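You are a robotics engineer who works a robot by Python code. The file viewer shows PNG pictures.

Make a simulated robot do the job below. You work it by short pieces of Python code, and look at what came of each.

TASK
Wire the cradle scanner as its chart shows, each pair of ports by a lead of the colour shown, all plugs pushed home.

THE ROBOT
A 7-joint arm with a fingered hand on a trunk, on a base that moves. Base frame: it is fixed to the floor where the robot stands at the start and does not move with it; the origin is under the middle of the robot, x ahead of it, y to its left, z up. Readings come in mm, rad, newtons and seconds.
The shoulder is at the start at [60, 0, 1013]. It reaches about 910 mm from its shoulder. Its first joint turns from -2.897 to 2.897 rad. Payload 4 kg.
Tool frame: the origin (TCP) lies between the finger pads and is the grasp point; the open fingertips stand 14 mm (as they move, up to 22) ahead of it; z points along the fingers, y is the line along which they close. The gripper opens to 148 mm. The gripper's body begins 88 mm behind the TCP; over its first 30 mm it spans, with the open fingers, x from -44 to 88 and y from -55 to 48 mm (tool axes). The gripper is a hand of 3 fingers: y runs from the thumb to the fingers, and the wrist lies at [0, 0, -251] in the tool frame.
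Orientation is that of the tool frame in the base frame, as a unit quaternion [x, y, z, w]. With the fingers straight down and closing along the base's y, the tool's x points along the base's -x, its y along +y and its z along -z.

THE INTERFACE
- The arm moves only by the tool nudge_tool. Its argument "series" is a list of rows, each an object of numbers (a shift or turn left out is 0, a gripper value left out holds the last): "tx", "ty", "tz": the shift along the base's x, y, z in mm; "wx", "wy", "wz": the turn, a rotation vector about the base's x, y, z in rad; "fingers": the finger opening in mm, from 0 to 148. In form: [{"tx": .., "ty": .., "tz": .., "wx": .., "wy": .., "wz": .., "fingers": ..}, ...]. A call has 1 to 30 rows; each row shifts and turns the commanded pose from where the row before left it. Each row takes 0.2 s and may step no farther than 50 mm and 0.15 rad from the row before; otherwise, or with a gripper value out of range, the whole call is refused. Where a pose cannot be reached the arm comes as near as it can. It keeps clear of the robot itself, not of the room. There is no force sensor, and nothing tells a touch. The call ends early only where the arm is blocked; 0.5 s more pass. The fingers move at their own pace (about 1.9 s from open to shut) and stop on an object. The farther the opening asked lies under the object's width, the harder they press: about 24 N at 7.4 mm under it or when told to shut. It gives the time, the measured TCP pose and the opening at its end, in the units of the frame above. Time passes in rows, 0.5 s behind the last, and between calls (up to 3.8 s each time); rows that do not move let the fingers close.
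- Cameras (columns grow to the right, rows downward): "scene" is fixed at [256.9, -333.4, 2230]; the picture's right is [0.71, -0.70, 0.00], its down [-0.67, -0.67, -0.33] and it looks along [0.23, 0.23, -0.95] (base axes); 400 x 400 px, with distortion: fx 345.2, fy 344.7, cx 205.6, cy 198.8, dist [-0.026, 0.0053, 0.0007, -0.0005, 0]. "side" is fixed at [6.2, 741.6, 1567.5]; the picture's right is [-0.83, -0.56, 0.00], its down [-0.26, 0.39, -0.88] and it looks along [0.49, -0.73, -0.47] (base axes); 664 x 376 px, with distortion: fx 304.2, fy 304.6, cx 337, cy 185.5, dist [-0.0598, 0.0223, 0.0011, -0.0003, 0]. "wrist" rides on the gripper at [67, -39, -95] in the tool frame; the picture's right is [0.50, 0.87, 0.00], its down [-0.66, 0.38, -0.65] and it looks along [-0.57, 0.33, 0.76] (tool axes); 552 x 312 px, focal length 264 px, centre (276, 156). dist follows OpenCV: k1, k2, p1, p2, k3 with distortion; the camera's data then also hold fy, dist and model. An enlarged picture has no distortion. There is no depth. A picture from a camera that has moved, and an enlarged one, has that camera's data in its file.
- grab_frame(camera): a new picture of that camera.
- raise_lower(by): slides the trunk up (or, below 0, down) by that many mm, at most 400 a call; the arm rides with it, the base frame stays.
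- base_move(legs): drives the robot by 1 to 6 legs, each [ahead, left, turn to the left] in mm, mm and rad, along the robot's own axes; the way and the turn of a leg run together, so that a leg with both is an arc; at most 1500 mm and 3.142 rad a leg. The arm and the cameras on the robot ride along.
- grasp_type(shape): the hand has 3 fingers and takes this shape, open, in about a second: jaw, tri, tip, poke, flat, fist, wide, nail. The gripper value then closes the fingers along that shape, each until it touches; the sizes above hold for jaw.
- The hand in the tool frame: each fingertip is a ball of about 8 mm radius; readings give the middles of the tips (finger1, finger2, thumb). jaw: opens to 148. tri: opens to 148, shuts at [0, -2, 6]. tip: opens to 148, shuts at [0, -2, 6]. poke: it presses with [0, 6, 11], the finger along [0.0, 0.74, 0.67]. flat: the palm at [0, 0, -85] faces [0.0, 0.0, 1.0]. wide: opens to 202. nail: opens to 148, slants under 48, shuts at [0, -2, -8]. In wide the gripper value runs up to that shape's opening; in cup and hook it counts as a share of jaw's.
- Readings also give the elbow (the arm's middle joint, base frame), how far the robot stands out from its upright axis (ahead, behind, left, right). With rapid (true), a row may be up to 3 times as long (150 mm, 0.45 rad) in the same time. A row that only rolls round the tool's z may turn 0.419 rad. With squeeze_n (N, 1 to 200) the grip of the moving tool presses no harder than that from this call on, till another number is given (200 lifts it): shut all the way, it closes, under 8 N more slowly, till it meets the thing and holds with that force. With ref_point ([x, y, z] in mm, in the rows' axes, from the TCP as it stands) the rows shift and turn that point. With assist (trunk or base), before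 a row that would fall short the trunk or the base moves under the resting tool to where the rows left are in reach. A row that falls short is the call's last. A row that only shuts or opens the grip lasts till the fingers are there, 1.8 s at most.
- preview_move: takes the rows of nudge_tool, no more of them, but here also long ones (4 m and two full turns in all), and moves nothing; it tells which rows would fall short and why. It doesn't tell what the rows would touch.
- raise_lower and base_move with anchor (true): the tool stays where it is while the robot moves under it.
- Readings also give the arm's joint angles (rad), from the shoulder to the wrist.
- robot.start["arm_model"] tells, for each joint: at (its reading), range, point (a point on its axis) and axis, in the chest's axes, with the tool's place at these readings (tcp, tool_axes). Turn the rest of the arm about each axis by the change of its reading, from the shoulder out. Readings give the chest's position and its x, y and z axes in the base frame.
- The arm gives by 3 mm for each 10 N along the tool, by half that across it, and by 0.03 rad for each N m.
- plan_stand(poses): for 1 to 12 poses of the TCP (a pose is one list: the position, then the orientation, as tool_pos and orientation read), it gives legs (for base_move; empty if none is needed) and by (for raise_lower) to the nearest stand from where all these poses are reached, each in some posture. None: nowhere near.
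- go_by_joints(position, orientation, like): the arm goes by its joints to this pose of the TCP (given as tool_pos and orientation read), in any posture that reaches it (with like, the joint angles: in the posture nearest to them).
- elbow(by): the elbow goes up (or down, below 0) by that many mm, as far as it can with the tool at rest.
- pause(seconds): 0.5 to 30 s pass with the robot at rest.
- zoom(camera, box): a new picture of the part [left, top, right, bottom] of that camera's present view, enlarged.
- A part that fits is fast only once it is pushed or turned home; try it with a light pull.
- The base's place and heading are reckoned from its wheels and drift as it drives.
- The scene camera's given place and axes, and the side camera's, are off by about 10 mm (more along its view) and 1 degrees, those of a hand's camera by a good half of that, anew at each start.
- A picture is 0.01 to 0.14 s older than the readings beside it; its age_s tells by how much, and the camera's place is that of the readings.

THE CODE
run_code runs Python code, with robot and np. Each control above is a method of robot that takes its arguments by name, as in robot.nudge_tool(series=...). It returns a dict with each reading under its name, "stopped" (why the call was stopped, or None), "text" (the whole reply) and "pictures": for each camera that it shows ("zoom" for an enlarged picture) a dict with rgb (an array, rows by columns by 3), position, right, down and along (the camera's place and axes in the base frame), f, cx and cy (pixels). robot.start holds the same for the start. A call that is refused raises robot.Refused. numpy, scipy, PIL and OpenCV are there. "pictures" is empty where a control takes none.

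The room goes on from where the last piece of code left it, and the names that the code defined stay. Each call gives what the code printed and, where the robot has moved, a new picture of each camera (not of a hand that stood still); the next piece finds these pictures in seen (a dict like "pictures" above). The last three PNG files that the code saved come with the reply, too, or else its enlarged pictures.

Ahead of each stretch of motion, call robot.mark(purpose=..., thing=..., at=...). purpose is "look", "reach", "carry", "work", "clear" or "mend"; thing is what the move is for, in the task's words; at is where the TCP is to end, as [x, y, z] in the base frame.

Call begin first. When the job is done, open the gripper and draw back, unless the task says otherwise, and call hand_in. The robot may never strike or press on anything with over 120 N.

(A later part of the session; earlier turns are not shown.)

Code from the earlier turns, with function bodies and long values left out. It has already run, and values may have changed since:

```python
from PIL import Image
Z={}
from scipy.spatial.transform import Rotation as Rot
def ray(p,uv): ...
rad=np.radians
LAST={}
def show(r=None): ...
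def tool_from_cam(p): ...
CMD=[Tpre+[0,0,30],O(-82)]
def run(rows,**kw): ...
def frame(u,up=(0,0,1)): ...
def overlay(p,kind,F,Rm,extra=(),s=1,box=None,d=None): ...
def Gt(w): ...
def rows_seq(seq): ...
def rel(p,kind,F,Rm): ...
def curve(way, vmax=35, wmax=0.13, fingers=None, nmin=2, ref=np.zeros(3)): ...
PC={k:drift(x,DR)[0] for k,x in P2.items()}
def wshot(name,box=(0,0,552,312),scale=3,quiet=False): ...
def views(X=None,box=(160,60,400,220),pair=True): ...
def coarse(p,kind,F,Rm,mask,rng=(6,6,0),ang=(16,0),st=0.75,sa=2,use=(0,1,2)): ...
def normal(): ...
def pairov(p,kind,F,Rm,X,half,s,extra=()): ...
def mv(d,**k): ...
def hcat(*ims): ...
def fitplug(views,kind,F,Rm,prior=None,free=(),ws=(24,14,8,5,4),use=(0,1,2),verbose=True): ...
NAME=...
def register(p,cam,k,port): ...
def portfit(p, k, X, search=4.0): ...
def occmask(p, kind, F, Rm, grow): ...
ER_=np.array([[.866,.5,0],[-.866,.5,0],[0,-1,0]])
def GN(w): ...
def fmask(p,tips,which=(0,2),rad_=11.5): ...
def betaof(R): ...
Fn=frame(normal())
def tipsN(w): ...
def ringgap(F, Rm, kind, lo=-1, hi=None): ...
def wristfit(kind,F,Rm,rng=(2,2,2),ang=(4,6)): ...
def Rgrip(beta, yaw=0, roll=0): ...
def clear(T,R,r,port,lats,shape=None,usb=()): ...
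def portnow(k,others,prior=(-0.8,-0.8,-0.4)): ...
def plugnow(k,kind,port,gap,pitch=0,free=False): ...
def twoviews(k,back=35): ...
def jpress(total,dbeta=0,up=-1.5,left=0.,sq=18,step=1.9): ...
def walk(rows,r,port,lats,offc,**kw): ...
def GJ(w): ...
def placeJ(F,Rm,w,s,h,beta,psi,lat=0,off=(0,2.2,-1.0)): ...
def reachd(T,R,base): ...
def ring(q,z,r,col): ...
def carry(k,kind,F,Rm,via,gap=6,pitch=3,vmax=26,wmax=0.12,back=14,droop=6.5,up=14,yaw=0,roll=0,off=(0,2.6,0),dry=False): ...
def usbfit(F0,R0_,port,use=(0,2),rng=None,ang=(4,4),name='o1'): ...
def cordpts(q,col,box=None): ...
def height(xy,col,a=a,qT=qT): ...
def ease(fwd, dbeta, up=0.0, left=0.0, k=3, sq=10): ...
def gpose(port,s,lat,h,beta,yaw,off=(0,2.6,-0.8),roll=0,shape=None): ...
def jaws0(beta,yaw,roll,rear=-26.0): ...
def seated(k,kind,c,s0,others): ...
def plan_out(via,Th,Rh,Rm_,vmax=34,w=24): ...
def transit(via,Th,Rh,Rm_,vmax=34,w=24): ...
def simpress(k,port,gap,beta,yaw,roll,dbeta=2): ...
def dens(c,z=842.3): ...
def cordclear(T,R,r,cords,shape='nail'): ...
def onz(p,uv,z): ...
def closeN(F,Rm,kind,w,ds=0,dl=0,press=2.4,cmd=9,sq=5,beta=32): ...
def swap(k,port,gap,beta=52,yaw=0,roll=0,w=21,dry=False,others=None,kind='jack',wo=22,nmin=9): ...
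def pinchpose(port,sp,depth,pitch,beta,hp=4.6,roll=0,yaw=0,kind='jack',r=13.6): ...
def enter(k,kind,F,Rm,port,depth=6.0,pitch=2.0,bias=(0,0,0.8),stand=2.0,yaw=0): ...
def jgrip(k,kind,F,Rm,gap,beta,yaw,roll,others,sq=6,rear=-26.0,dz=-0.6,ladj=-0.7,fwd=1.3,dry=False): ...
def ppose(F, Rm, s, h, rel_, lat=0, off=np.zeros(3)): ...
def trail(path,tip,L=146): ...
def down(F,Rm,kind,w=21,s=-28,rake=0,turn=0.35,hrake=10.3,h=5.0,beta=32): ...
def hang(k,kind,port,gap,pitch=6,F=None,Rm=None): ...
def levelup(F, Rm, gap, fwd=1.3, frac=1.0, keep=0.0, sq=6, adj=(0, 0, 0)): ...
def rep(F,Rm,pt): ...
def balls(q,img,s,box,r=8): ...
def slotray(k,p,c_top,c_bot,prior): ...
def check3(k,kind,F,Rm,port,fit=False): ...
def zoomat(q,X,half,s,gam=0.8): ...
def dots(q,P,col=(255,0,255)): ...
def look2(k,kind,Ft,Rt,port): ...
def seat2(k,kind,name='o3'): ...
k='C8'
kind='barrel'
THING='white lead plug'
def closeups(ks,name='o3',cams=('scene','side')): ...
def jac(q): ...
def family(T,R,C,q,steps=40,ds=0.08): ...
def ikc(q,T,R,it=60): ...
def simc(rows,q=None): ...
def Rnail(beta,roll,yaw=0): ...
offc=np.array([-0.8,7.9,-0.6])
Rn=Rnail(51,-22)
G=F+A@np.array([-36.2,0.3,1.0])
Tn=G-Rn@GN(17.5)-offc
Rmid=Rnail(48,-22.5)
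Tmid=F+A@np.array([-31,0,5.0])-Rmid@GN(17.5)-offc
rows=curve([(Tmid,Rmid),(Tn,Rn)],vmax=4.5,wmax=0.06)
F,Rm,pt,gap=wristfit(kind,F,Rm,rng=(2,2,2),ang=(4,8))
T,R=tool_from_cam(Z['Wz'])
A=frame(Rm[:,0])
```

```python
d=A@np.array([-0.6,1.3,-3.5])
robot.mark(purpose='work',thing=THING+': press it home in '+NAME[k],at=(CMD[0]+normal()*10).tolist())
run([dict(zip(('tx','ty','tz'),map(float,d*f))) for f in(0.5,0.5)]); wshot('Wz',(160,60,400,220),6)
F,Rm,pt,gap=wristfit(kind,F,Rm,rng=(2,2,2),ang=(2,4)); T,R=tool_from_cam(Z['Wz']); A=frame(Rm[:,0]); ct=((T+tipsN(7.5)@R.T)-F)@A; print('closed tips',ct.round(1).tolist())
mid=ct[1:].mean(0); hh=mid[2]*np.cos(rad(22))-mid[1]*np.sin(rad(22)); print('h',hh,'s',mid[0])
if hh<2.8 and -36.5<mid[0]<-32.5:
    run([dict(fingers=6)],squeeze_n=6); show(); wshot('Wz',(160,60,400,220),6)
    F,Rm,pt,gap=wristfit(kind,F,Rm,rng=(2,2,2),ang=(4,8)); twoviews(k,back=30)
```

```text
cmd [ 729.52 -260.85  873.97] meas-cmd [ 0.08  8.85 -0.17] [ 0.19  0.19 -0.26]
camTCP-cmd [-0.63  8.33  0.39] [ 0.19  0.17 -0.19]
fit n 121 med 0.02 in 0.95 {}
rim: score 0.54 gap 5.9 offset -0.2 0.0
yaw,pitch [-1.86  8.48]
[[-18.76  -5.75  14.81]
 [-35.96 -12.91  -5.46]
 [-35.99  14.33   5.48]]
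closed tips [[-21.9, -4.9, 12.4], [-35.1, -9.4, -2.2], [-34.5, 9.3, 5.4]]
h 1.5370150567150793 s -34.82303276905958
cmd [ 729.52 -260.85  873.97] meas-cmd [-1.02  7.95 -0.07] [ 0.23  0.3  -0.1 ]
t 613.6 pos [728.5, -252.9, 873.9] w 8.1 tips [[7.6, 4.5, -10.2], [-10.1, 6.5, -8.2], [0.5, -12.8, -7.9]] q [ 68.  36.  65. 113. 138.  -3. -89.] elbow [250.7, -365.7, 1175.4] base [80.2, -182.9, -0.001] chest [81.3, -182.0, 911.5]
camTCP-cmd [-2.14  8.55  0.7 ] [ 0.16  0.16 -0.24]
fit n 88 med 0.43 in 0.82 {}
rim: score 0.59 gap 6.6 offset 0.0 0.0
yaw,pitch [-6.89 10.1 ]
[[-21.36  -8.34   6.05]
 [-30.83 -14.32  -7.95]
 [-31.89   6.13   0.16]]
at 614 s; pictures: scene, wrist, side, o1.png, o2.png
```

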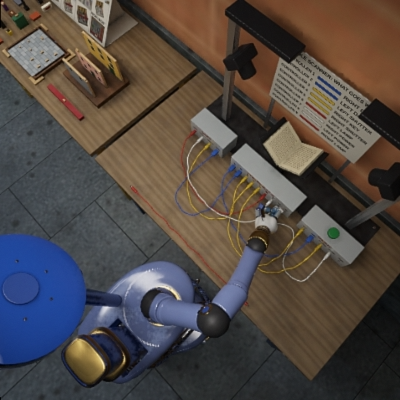

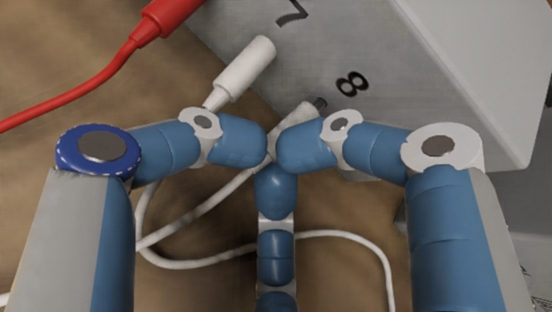

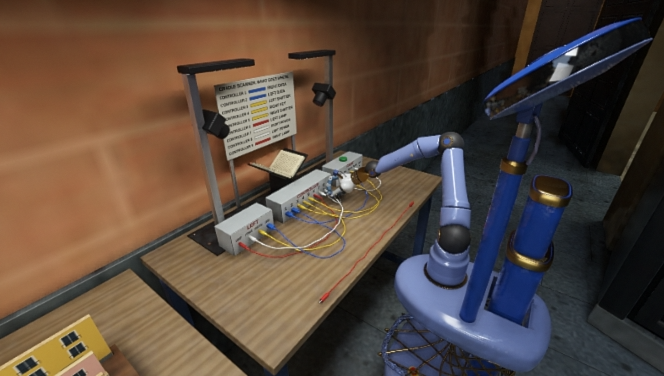

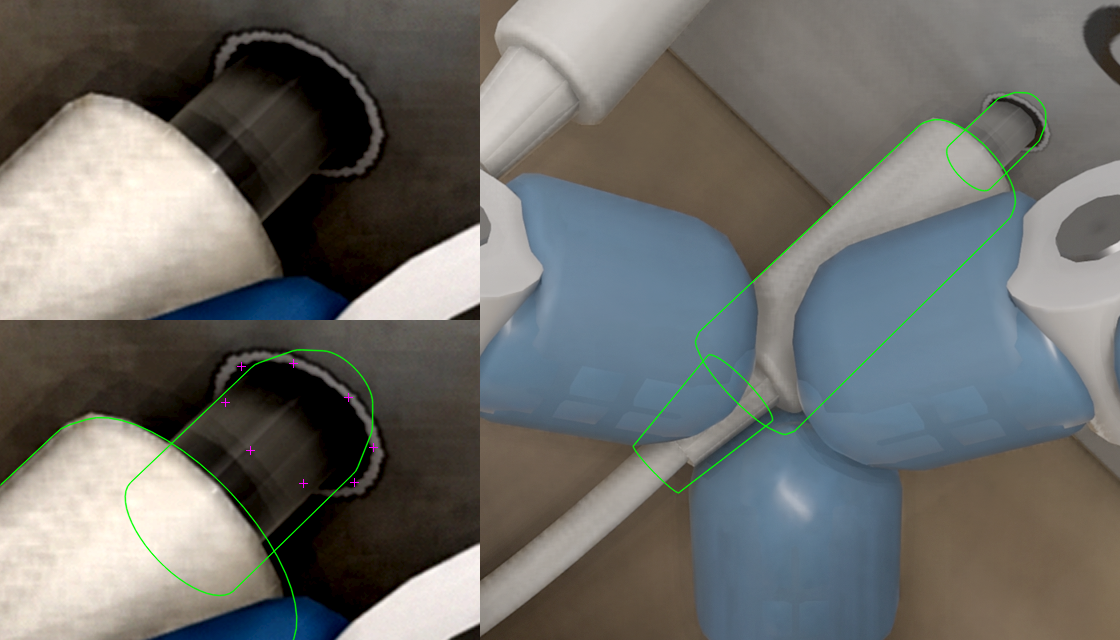

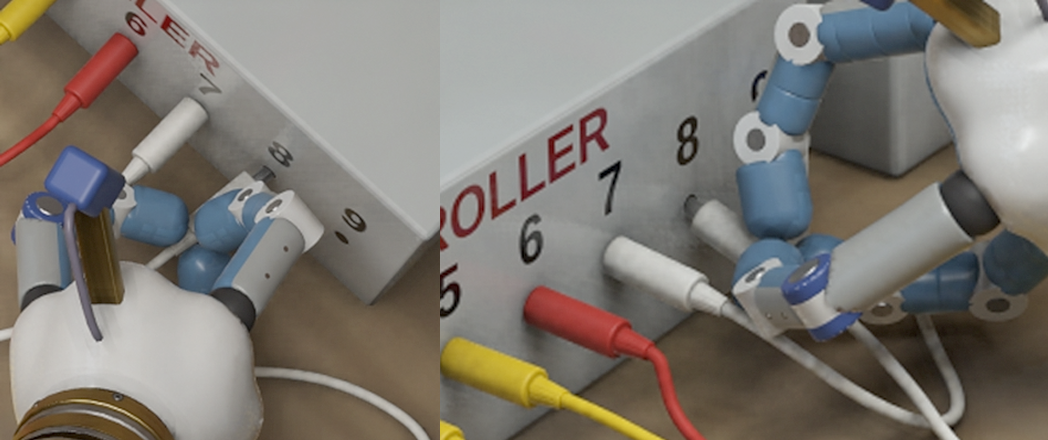

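```python
views(X=PC[k]-normal()*20,pair=False); p=Z['Wz']; m=fmask(p,LAST['fingertips'])
pt=PC[k]+np.array([-3.0,0.5,0.3])
b_,q_,gr=portfit(p,k,pt); o,d=ray(p,b_); pt=o+d*((pt-o)@d); print(q_,pt-PC[k])
hD=register(Z['hD'],'side',k,pt); hS=register(Z['hS'],'scene',k,pt)
best=[]
for pit in(12,15,18,21):
    Rs=Fn@Rot.from_euler('zy',[-6,-pit],degrees=True).as_matrix()
    F2,R2=fitplug([(p,m,1)]+[(q_,occmask(q_,kind,pt-Rs[:,0]*6.5,Rs,0.5),0.5) for q_ in(hD,hS)],kind,pt-Rs[:,0]*6.5,Rs,prior=lambda F_,R_: ((F_+R_[:,0]*6.5-pt)@Fn)[1:]*2.0,ws=(10,7,5,4),use=(0,1,2))
    print(pit,(F2-pt)@Fn,np.degrees(np.arcsin(R2[:,0]@Fn))[1:]); best.append((F2,R2))
F2,R2=best[1]; print(rel(p,kind,F2,R2))
Image.fromarray(overlay(p,kind,F2,R2,extra=[[pt]],box=(300,100,1100,850),s=1.1)).save('o1.png')
Image.fromarray(hcat(*[pairov(q_,kind,F2,R2,F2-normal()*14,hf,s_,[[pt]]) for q_,hf,s_ in((hD,(70,45),4),(hS,(60,60),3))])).save('o2.png')
```

```text
camTCP-cmd [-2.14  8.55  0.7 ] [ 0.16  0.16 -0.24]
0.65625 [-3.34 -0.22  0.26]
fit n 174 med 0.43 in 0.88 {}
12 [-5.98  0.9  -2.02] [-7.06 10.35]
fit n 192 med 0.49 in 0.9 {}
15 [-5.99  0.92 -1.96] [-6.94 10.95]
fit n 211 med 0.48 in 0.88 {}
18 [-5.94  0.9  -2.05] [-6.99 10.69]
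fit n 212 med 0.49 in 0.88 {}
21 [-5.92  0.89 -2.07] [-6.99 10.74]
[[-24.72  -7.46  13.37]
 [-34.37 -13.44  -0.49]
 [-35.33   7.01   7.63]]
at 614 s; pictures: o1.png, o2.png
```

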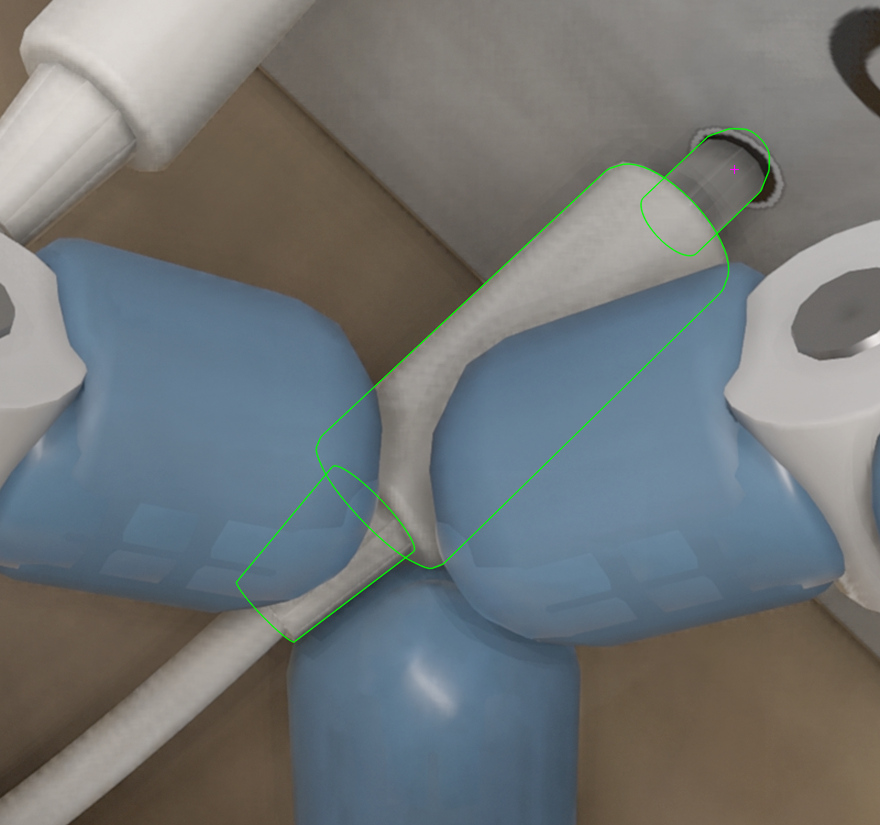

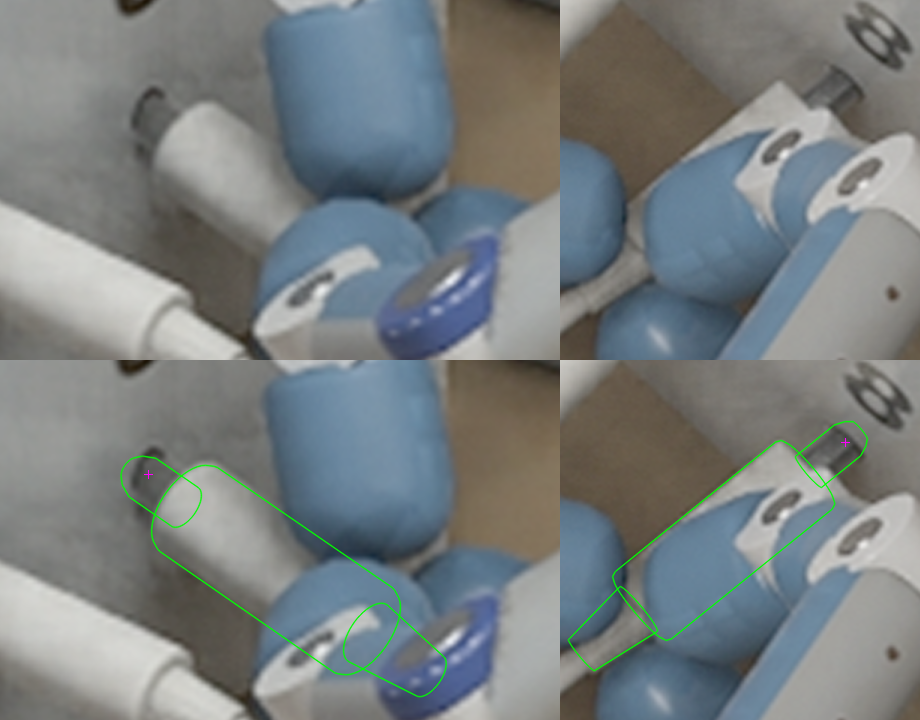

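```python
F,Rm=best[1]; A=frame(Rm[:,0]); T,R=tool_from_cam(p)
print('now',clear(T,R,12,pt,[36],'nail'),'open',clear(T,R,17.4,pt,[36],'nail'))
for beta,roll,yaw in((51,-22,0),(50,-26,0),(49,-26,-3),(49,-28,3)):
    Rn=Rnail(beta,roll,yaw); upv=np.array([0,np.sin(rad(roll)),np.cos(rad(roll))]); G=F+A@(np.array([-30,0,0.])+upv*2.0); Tn=G-Rn@GN(11.3)
    print(beta,roll,yaw,'open',(((Tn+tipsN(19)@Rn.T)-F)@A).round(1).tolist(),'closed',(((Tn+tipsN(11.3)@Rn.T)-F)@A).round(1).tolist())
    Gh=pt+Fn@(np.array([-30.,0,0])+upv*2); Rh_=Rnail(beta-3,roll,yaw)
    print('   ',clear(Tn,Rn,17.4,pt,[36],'nail'),clear(Tn,Rn,13.5,pt,[36],'nail'),'home',clear(Gh-Rh_@GN(11.3),Rh_,13.5,pt,[36],'nail'))
```

```text
now {36: (4.1, -5.4), 'table': 9.7, 'panel': 12.7} open {36: (2.4, -7.7), 'table': 7.3, 'panel': 9.3}
51 -22 0 open [[-11.0, -5.9, 15.9], [-30.9, -14.2, -5.1], [-32.1, 13.5, 6.6]] closed [[-14.0, -5.0, 13.7], [-29.5, -11.5, -2.7], [-30.5, 10.0, 6.4]]
    {36: (-3.5, -9.0), 'table': 7.4, 'panel': 3.2} {36: (-2.3, -8.0), 'table': 9.2, 'panel': 5.7} home {36: (1.4, 1.3), 'table': 18.4, 'panel': -2.0}
50 -26 0 open [[-10.7, -7.0, 15.0], [-31.2, -13.8, -6.1], [-31.9, 13.1, 7.5]] closed [[-13.8, -6.0, 12.9], [-29.7, -11.3, -3.5], [-30.3, 9.6, 7.1]]
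    {36: (-2.7, -6.6), 'table': 5.3, 'panel': 2.5} {36: (-1.4, -5.5), 'table': 6.5, 'panel': 5.0} home {36: (3.7, 3.7), 'table': 16.2, 'panel': -2.7}
49 -26 -3 open [[-10.5, -6.1, 15.1], [-30.4, -13.8, -6.2], [-32.7, 12.9, 7.7]] closed [[-13.6, -5.3, 13.0], [-29.1, -11.3, -3.6], [-30.9, 9.5, 7.2]]
    {36: (-1.3, -6.3), 'table': 5.0, 'panel': 1.8} {36: (-0.0, -5.1), 'table': 6.3, 'panel': 4.3} home {36: (4.6, 4.1), 'table': 15.9, 'panel': -3.3}
49 -28 3 open [[-10.5, -8.2, 14.0], [-32.1, -13.6, -6.3], [-31.1, 12.9, 7.9]] closed [[-13.6, -7.1, 12.0], [-30.4, -11.3, -3.8], [-29.6, 9.4, 7.3]]
    {36: (-3.2, -5.2), 'table': 5.1, 'panel': 1.8} {36: (-1.8, -4.3), 'table': 6.5, 'panel': 4.3} home {36: (4.7, 5.0), 'table': 16.1, 'panel': -3.3}
at 614 s; pictures: none, as the robot has not moved
```

```python
robot.mark(purpose='mend',thing=THING+' in '+NAME[k]+': pinch its rear edge',at=(CMD[0]+normal()*4).tolist())
run([dict(fingers=19)]); show()
def hang3(F,Rm,pt,g=6.3):
    views(X=PC[k]-normal()*20,pair=False); p=Z['Wz']; m=fmask(p,LAST['fingertips'])
    F,Rm=coarse(p,kind,F,Rm,m,(1.5,1.5,1.5),(4,4),use=(0,2)); F,Rm=fitplug([(p,m,1)],kind,F,Rm,prior=lambda F_,R_,F0=F.copy(): (F_-F0)*0.7,ws=(8,5,4),use=(0,2))
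    g,pt=ringgap(F,Rm,kind); hD=register(Z['hD'],'side',k,pt); hS=register(Z['hS'],'scene',k,pt)
    F2,R2=fitplug([(p,m,1)]+[(q_,occmask(q_,kind,F,Rm,0.5),0.5) for q_ in(hD,hS)],kind,F,Rm,prior=lambda F_,R_: ((F_+R_[:,0]*g-pt)@Fn)[1:]*1.5,ws=(10,7,5,4),use=(0,2))
    print('face',(F2-pt)@Fn,'yaw,pitch',np.degrees(np.arcsin(R2[:,0]@Fn))[1:],'port',pt-PC[k]); print(rel(p,kind,F2,R2))
    Image.fromarray(overlay(p,kind,F2,R2,extra=[[pt]],box=(300,100,1100,850),s=1.0)).save('o1.png')
    Image.fromarray(hcat(*[pairov(q_,kind,F2,R2,F2-normal()*14,hf,s_,[[pt]]) for q_,hf,s_ in((hD,(70,45),4),(hS,(60,60),3))])).save('o2.png')
    return F2,R2,pt,g
F,Rm,pt,gap=hang3(F,Rm,pt)
```

```text
cmd [ 729.52 -260.85  873.97] meas-cmd [-0.22  7.85  1.13] [ 0.23  0.3  -0.1 ]
t 614.9 pos [729.3, -253.0, 875.1] w 19.5 tips [[15.3, 8.1, -7.6], [-15.1, 8.9, -7.9], [-0.6, -18.9, -8.2]] q [ 68.  36.  65. 113. 138.  -3. -89.] elbow [250.9, -363.8, 1174.5] base [80.3, -182.9, -0.001] chest [81.5, -182.2, 911.5]
camTCP-cmd [-0.54  8.04 -0.33] [ 0.15  0.21 -0.23]
fit n 107 med 0.03 in 0.96 {}
rim: score 0.55 gap 6.2 offset -0.2 0.4
fit n 178 med 0.01 in 0.97 {}
face [-6.11  0.87 -1.57] yaw,pitch [-5.93 12.69] port [-2.63 -0.08 -0.85]
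[[-15.09  -7.9   16.67]
 [-35.89 -16.76  -3.67]
 [-37.39  12.32   7.96]]
at 615 s; pictures: scene, wrist, side, o1.png, o2.png
```

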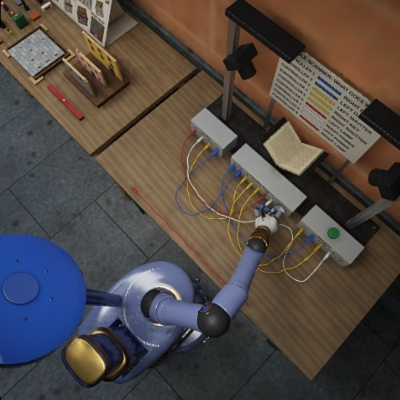

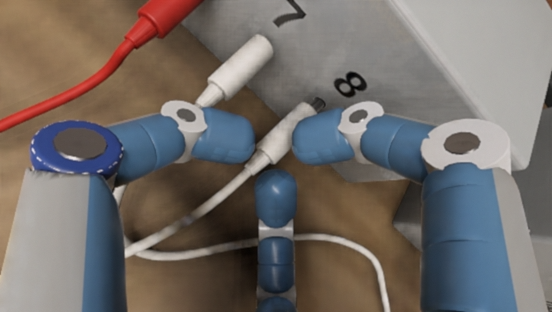

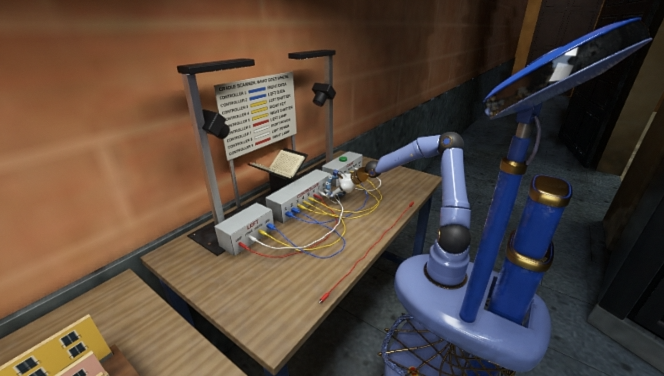

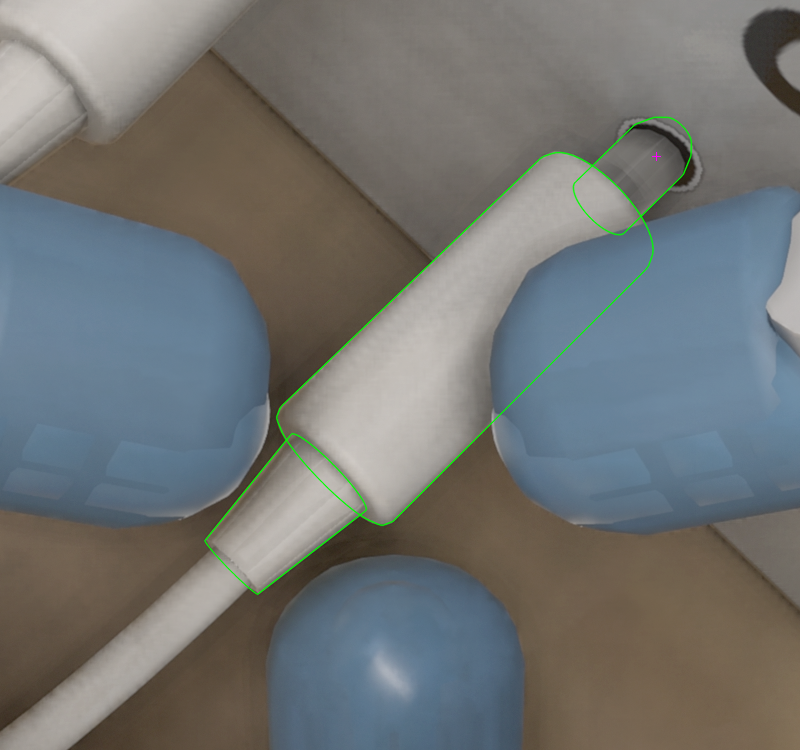

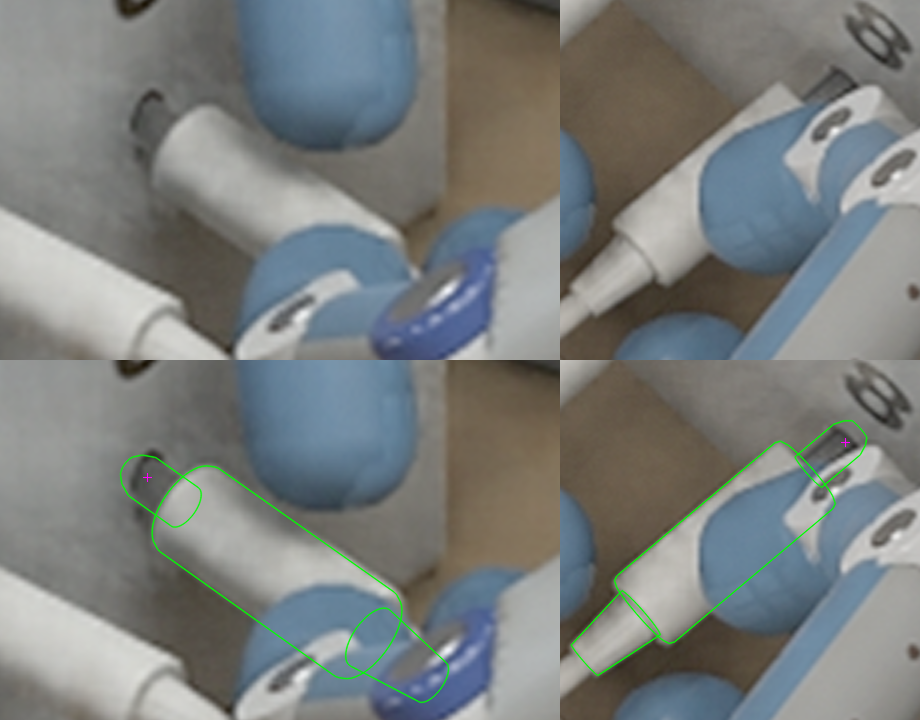

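```python
A=frame(Rm[:,0]); T,R=tool_from_cam(Z['Wz']); offc=np.array([-0.6,8.0,0.3])
beta,roll,yaw=52,-25,-3
Rn=Rnail(beta,roll,yaw); upv=np.array([0,np.sin(rad(roll)),np.cos(rad(roll))]); lv=np.array([0,np.cos(rad(roll)),-np.sin(rad(roll))])
G=F+A@(np.array([-30.3,0,0.])+upv*1.9+lv*-0.9); Tn=G-Rn@GN(11.3)
print('open',(((Tn+tipsN(19)@Rn.T)-F)@A).round(1).tolist(),'closed',(((Tn+tipsN(11.3)@Rn.T)-F)@A).round(1).tolist())
print(clear(Tn,Rn,17.4,pt,[36],'nail'),clear(Tn,Rn,13.5,pt,[36],'nail'),'move',Tn-T)
rows=curve([(Tn-offc,Rn)],vmax=3,wmax=0.05); print(simc(rows).round(0)[:,:7])
run(rows); show(); F,Rm,pt,gap=hang3(F,Rm,pt)
T,R=tool_from_cam(Z['Wz']); A=frame(Rm[:,0]); ct=((T+tipsN(11.3)@R.T)-F)@A; mid=ct[1:].mean(0); print('closed',ct.round(1).tolist(),'s',mid[0],'h',mid@upv,'lat',mid@lv)
```

```text
open [[-11.3, -7.3, 15.1], [-31.0, -14.6, -6.4], [-32.6, 12.3, 6.9]] closed [[-14.3, -6.4, 12.9], [-29.7, -12.1, -3.9], [-30.9, 8.9, 6.6]]
{36: (-0.9, -8.0), 'table': 1.7, 'panel': 4.3} {36: (0.4, -6.4), 'table': 3.0, 'panel': 6.7} move [ 4.92  1.46 -0.69]
[[ 70.  39.  67. 112. 136.  -3. -91.]
 [ 71.  42.  69. 112. 135.  -3. -93.]
 [ 72.  44.  70. 111. 135.  -4. -93.]]
cmd [ 734.51 -259.35  872.64] meas-cmd [-2.21  8.45 -0.94] [-0.07 -0.09 -0.06]
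t 616.1 pos [732.3, -250.9, 871.7] w 18.5 tips [[15.3, 8.1, -7.6], [-15.1, 8.9, -7.9], [0.2, -17.3, -8.1]] q [ 71.  42.  69. 112. 135.  -2. -92.] elbow [249.0, -396.2, 1151.5] base [80.2, -182.9, -0.001] chest [81.2, -182.1, 911.5]
camTCP-cmd [-3.33  8.1   0.95] [-0.09  0.03 -0.02]
fit n 120 med 0.08 in 0.97 {}
rim: score 0.39 gap 6.9 offset 0.0 0.0
fit n 178 med 0.06 in 0.97 {}
face [-6.69  0.66 -1.62] yaw,pitch [-5.56 12.27] port [-2.61 -0.82  0.34]
[[-13.47  -5.62  14.83]
 [-33.16 -13.74  -6.88]
 [-34.65  13.34   6.73]]
closed [[-16.7, -5.5, 12.8], [-32.1, -11.1, -4.0], [-33.2, 9.9, 6.3]] s -32.64396858419134 h 1.2835597553966724 lat -0.08747521451210707
at 616 s; pictures: scene, wrist, side, o1.png, o2.png
```

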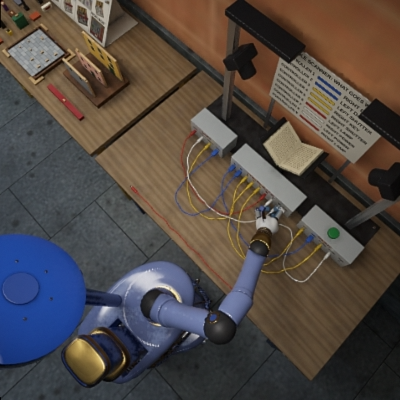

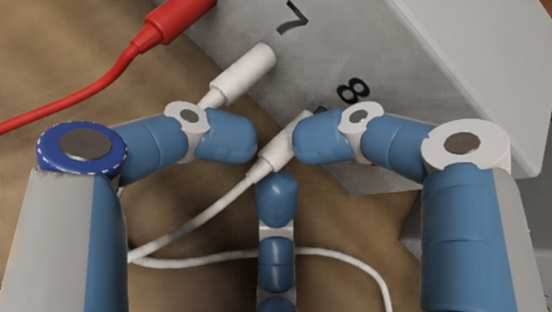

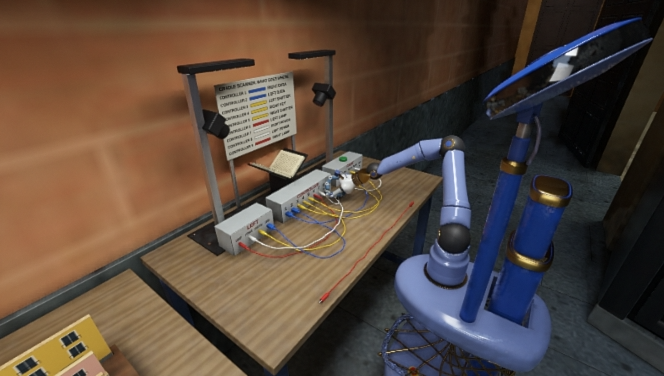

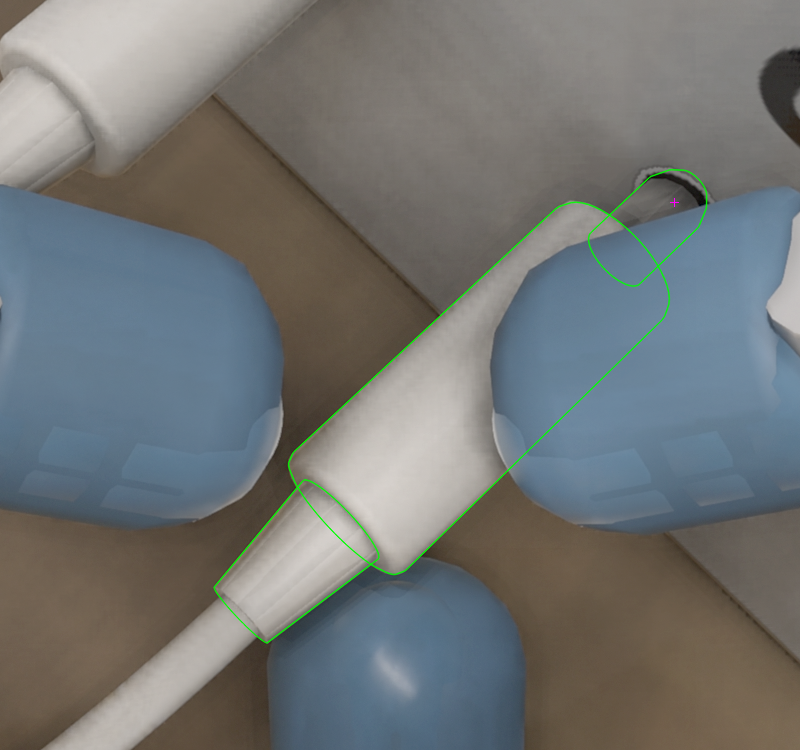

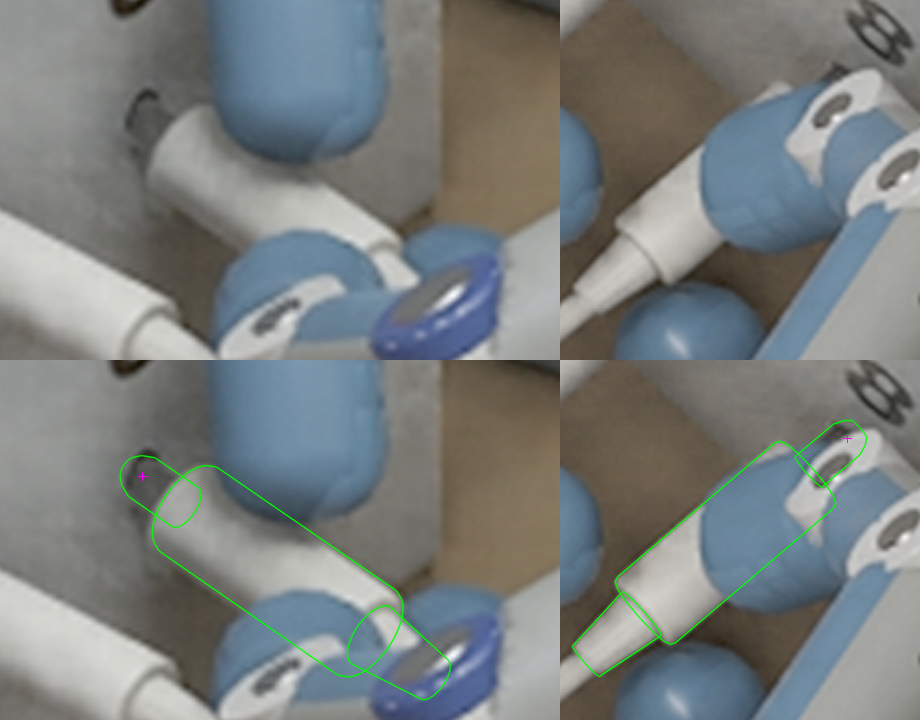

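```python
d=A@(np.array([0.7,0,0])+upv*0.8)
run([dict(tx=float(d[0]),ty=float(d[1]),tz=float(d[2])),dict(fingers=9)],squeeze_n=6); show()
F,Rm,pt,gap=hang3(F,Rm,pt)
```

```text
cmd [ 735.   -259.75  873.5 ] meas-cmd [-0.3   7.45  0.3 ] [-0.03  0.02 -0.15]
t 617.0 pos [734.7, -252.3, 873.8] w 12.7 tips [[10.0, 6.4, -10.4], [-11.7, 7.0, -9.4], [-1.1, -14.0, -9.0]] q [ 71.  43.  69. 112. 135.  -2. -92.] elbow [250.5, -396.4, 1150.6] base [80.3, -182.9, -0.001] chest [81.4, -182.1, 911.5]
camTCP-cmd [-2.15  7.84 -0.23] [-0.13 -0.04 -0.22]
fit n 87 med 0.43 in 0.9 {}
rim: score 0.47 gap 6.7 offset 0.0 0.0
fit n 134 med 0.42 in 0.91 {}
face [-6.47  0.73 -1.81] yaw,pitch [-6.34 15.74] port [-3.47 -0.33 -1.17]
[[-15.8   -7.65  14.92]
 [-29.97 -13.14  -0.61]
 [-31.6    8.33   8.87]]
at 617 s; pictures: scene, wrist, side, o1.png, o2.png
```

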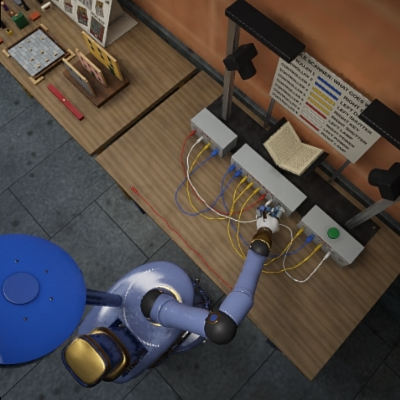

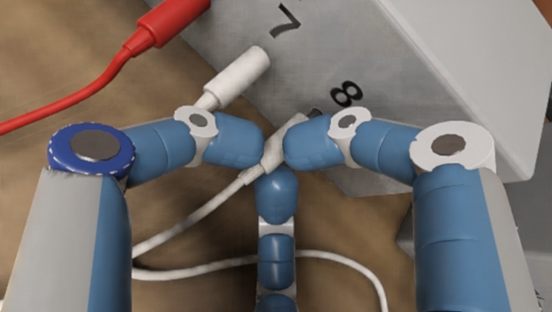

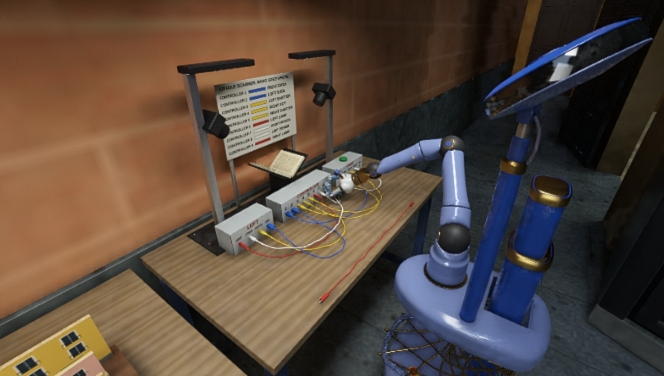

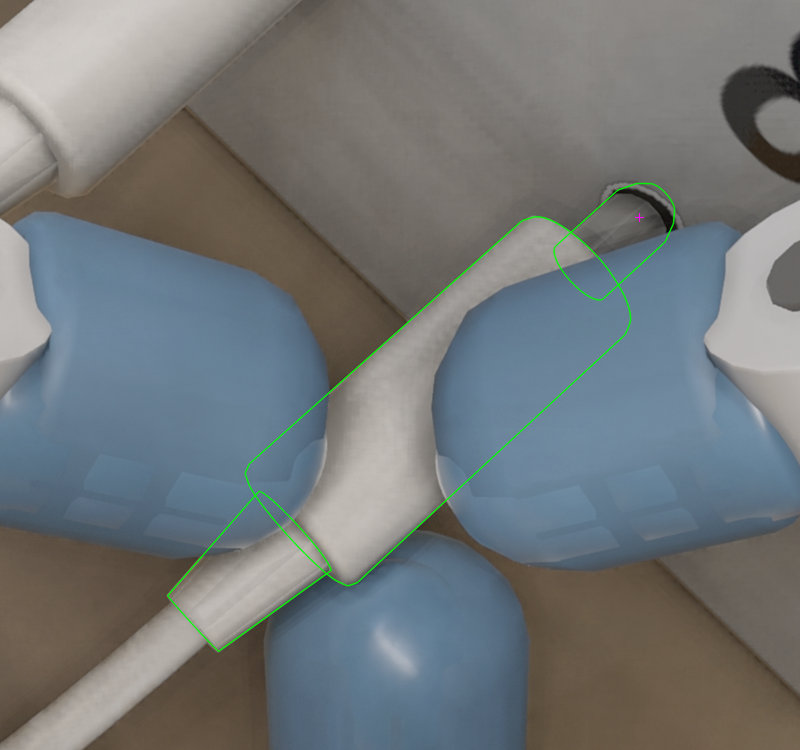

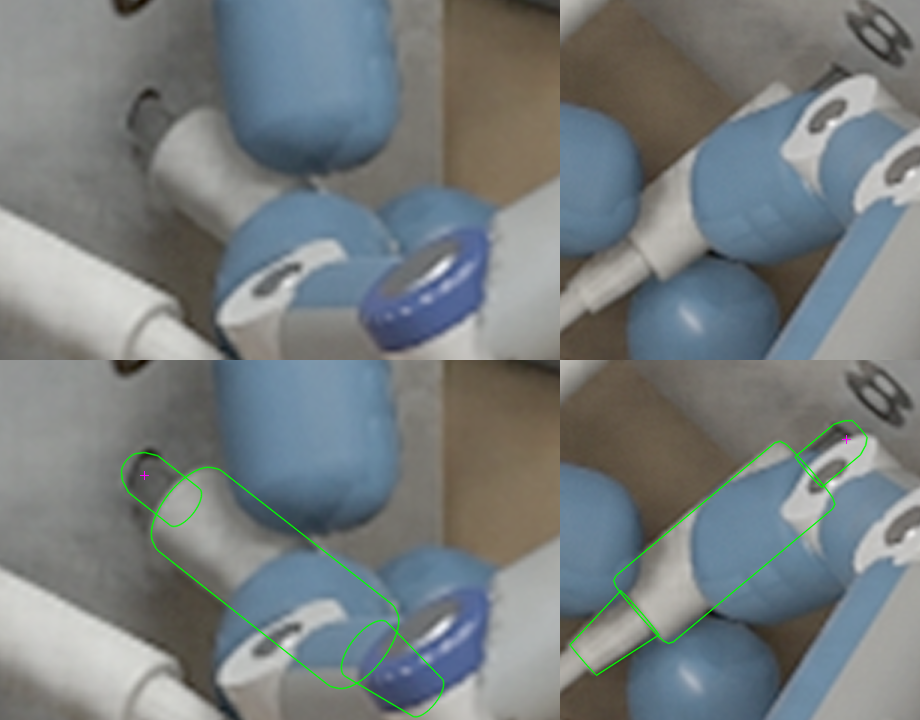

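```python
T,R=tool_from_cam(Z['Wz']); G=np.array(LAST['fingertips'])[1:].mean(0); P0=CMD[0]+CMD[1]@G; R0=CMD[1].copy(); ax=R0@(ER_[2]-ER_[1])/np.sqrt(3); seq=[]
for f in(0.2,0.47,0.75,1.0):
    R_=Rot.from_rotvec(ax*rad(5*f)).as_matrix()@R0; seq.append((P0+Fn@np.array([3.0*f,-3.6*f,6.4*f])-R_@G,R_,None))
robot.mark(purpose='work',thing=THING+': level it in '+NAME[k],at=seq[-1][0].tolist())
print(betaof(seq[-1][1])); run(rows_seq(seq)); show()
Rs=Fn@Rot.from_euler('zy',[0,-4],degrees=True).as_matrix()
F,Rm,pt,gap=hang3(pt-Rs[:,0]*5.7,Rs,pt)
```

```text
42.67946056635847
cmd [ 737.91 -262.96  878.97] meas-cmd [-2.31  6.96  0.83] [ 0.06  0.09 -0.12]
t 618.3 pos [735.6, -256.0, 879.8] w 10.8 tips [[6.4, 2.9, -11.7], [-11.9, 8.1, -7.8], [-1.0, -12.9, -8.4]] q [ 72.  49.  76. 107. 135. -16. -95.] elbow [252.4, -417.6, 1126.8] base [80.2, -182.9, -0.001] chest [81.3, -182.2, 911.5]
camTCP-cmd [-1.68  6.8   1.27] [0.04 0.07 0.07]
fit n 79 med 0.46 in 0.87 {}
rim: score 0.54 gap 5.5 offset 0.0 0.4
fit n 114 med 0.42 in 0.89 {}
face [-5.54  0.06 -0.84] yaw,pitch [-0.17  8.91] port [-2.1  -1.09  1.03]
[[-19.64  -6.19  15.14]
 [-27.67 -13.63  -0.9 ]
 [-28.62   7.84   9.  ]]
at 618 s; pictures: scene, wrist, side, o1.png, o2.png
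```

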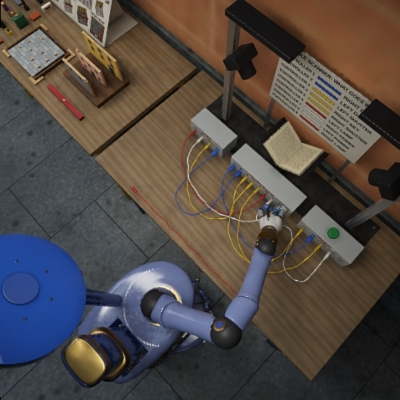

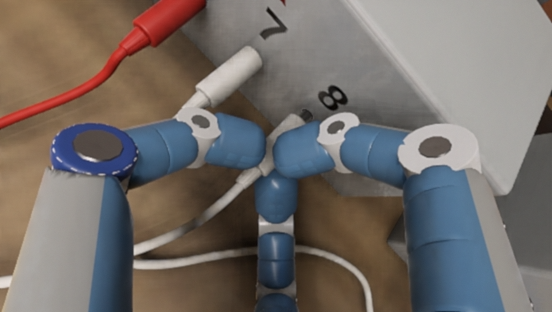

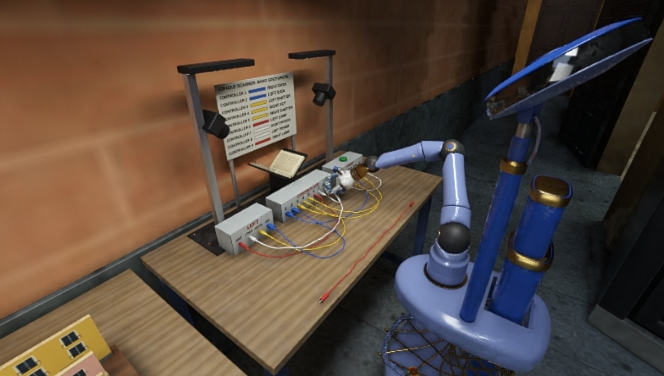

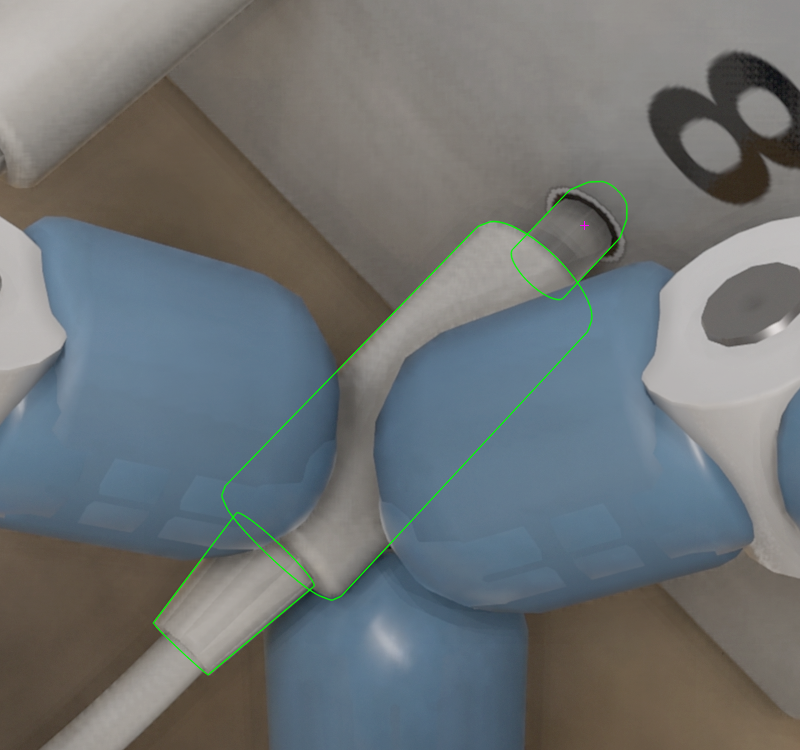

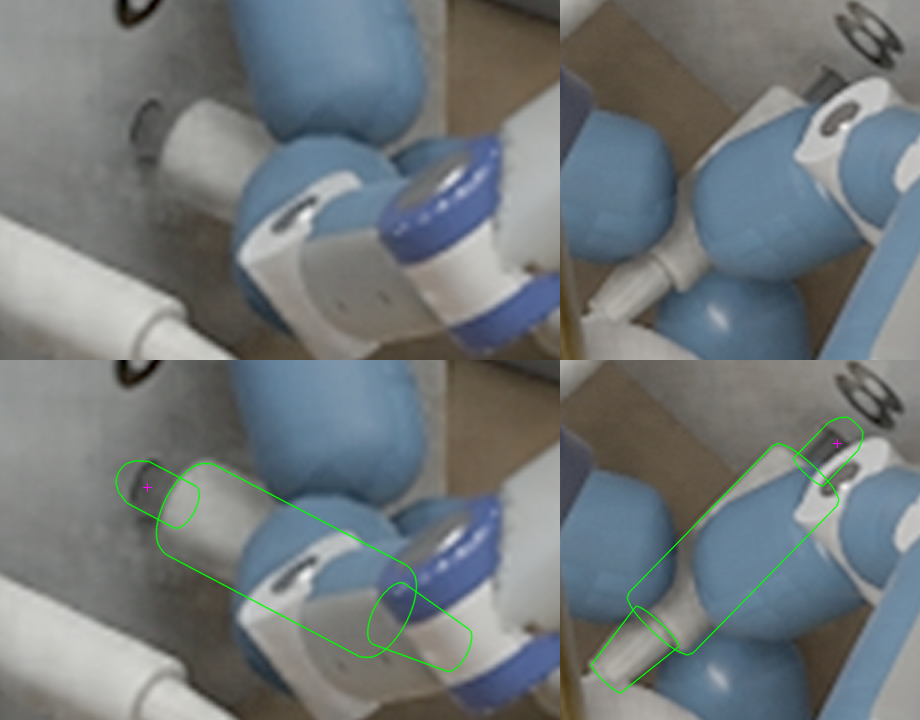

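```python
ease(2.2,2.0,up=0.6,left=0.0,k=2,sq=9)
Rs=Fn@Rot.from_euler('zy',[0,-3.5],degrees=True).as_matrix()
F,Rm,pt,gap=hang3(pt-Rs[:,0]*5.1,Rs,pt)
```

```text
cmd [ 739.96 -263.16  879.9 ] meas-cmd [-2.46  8.66 -1.6 ] [ 0.11 -0.15 -0.1 ]
t 619.0 pos [737.5, -254.5, 878.3] w 10.7 tips [[5.6, 4.2, -11.0], [-11.9, 8.1, -7.8], [-0.5, -14.6, -8.3]] q [ 72.  47.  74. 108. 134. -11. -94.] elbow [251.2, -414.3, 1134.6] base [80.3, -182.9, -0.001] chest [81.2, -182.2, 911.5]
camTCP-cmd [-1.77  7.18 -0.52] [ 0.14 -0.04 -0.12]
fit n 88 med 0.49 in 0.95 {}
rim: score 0.54 gap 5.0 offset 0.0 0.4
fit n 122 med 0.43 in 0.95 {}
face [-4.98  0.05 -1.01] yaw,pitch [-0.4   9.49] port [-2.05 -0.7   0.27]
[[-18.23  -7.56  13.93]
 [-26.38 -13.72  -1.14]
 [-27.49   9.46   9.2 ]]
at 619 s; pictures: scene, wrist, side, o1.png, o2.png
```

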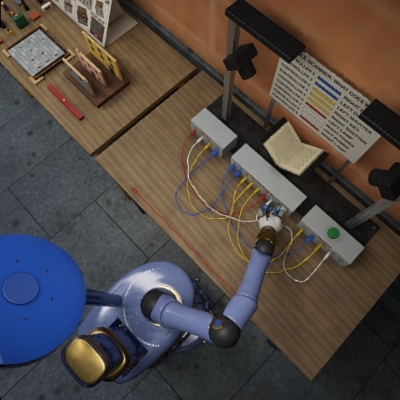

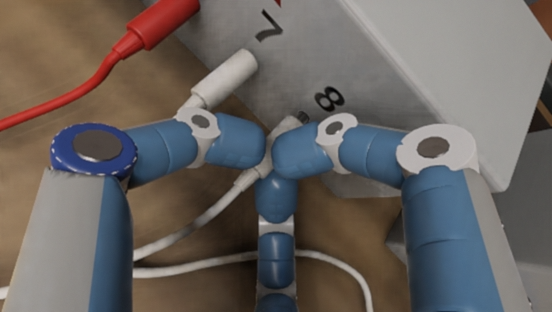

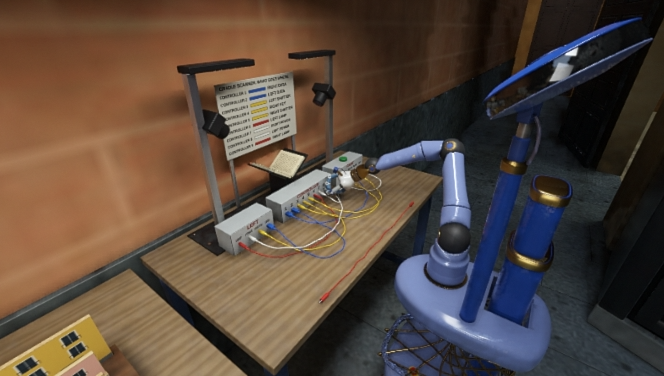

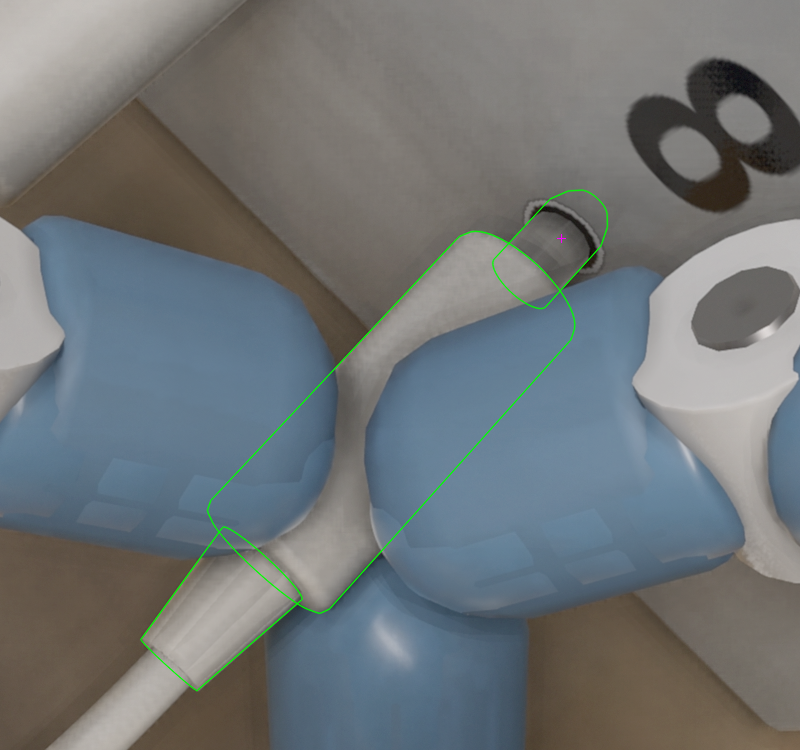

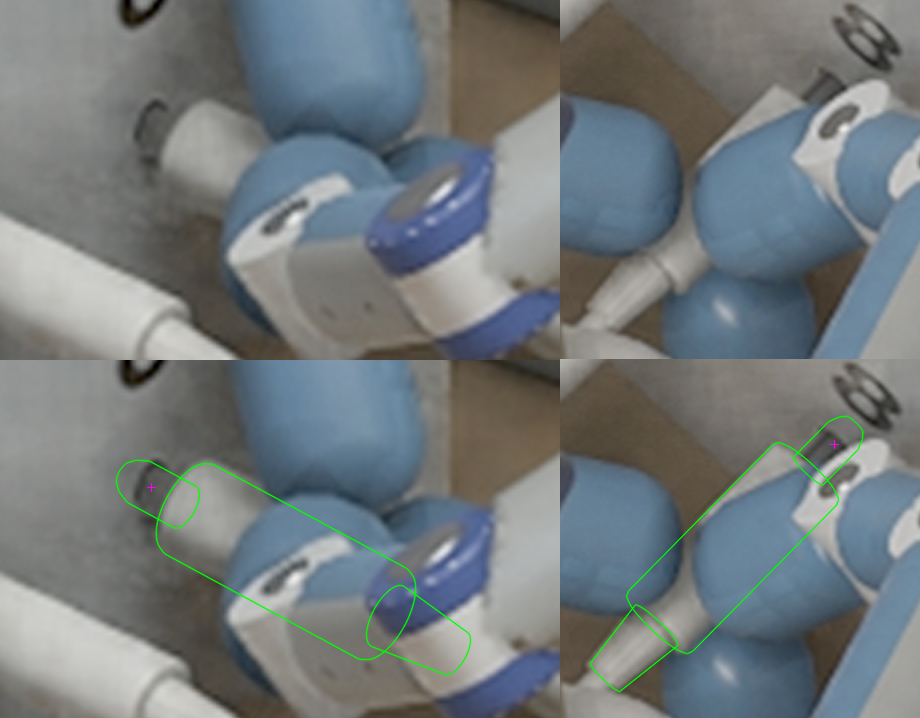

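```python
T,R=tool_from_cam(Z['Wz']); print(clear(T,R,13.3,pt,[36],'nail'),clear(T,R,16.6,pt,[36],'nail'))
offc=np.array([-0.8,7.8,-0.6]); pc=PC[k]+np.array([-2.2,-0.5,0])-(offc-np.array([0,2.6,-0.8]))
run([mv((0,0,1.2))])
F,Rm,pt_=swap(k,pc,gap,beta=52,yaw=-4,roll=-14,w=20,others=['C9'],kind=kind,wo=17.5,nmin=10)
F,Rm,pt,gap=hang3(F,Rm,pt_)
```

```text
{36: (3.2, 1.3), 'table': 11.8, 'panel': 1.1} {36: (1.9, -0.4), 'table': 10.8, 'panel': -1.1}
cmd [ 739.96 -263.16  881.1 ] meas-cmd [-1.26  8.46 -0.1 ] [ 0.09 -0.05 -0.09]
6 11 [[85.0, 32.0, 86.0, 114.0, 134.0, -19.0, -95.0], [75.0, 34.0, 72.0, 114.0, 131.0, -6.0, -91.0]] max step 4.3
cmd [ 683.9  -262.43  936.9 ] meas-cmd [-0.9   8.43 -0.1 ] [ 0.11 -0.16 -0.25]
cmd [ 714.98 -263.38  903.02] meas-cmd [ 0.32 10.18 -1.32] [ 0.03  0.04 -0.37]
t 625.8 pos [715.3, -253.2, 901.7] w 22.9 tips [[13.7, 8.3, 5.2], [-12.9, 6.6, 5.0], [-0.1, -19.4, 5.5]] q [ 73.  32.  71. 115. 132.  -5. -90.] elbow [230.0, -351.3, 1192.6] base [80.3, -182.9, -0.001] chest [81.5, -182.1, 911.0]
camTCP-cmd [ 0.02  8.85 -0.1 ] [ 0.    0.08 -0.3 ]
   C9 q 0.47 grow 0.28 on z [-4.43 -0.32  0.  ] DROP
shift [-1.8 -0.7 -0.3]
fit n 87 med 0.02 in 0.97 {}
face [-5.27 -0.37 -0.8 ] yaw,pitch [-2.49  7.34]
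[[-21.29  -2.56  36.11]
 [-37.61 -11.02  16.81]
 [-40.8   17.22  22.47]]
camTCP-cmd [ 0.02  8.85 -0.1 ] [ 0.    0.08 -0.3 ]
fit n 87 med 0.03 in 0.97 {}
rim: score 0.40 gap 5.3 offset 0.0 0.0
fit n 137 med 0.04 in 0.96 {}
face [-5.4   0.28 -0.54] yaw,pitch [-2.61  7.  ] port [-1.81 -1.31 -0.45]
[[-21.4   -2.64  35.84]
 [-37.58 -11.14  16.44]
 [-40.86  17.1   22.09]]
at 626 s; pictures: scene, wrist, side, o1.png, o2.png
```

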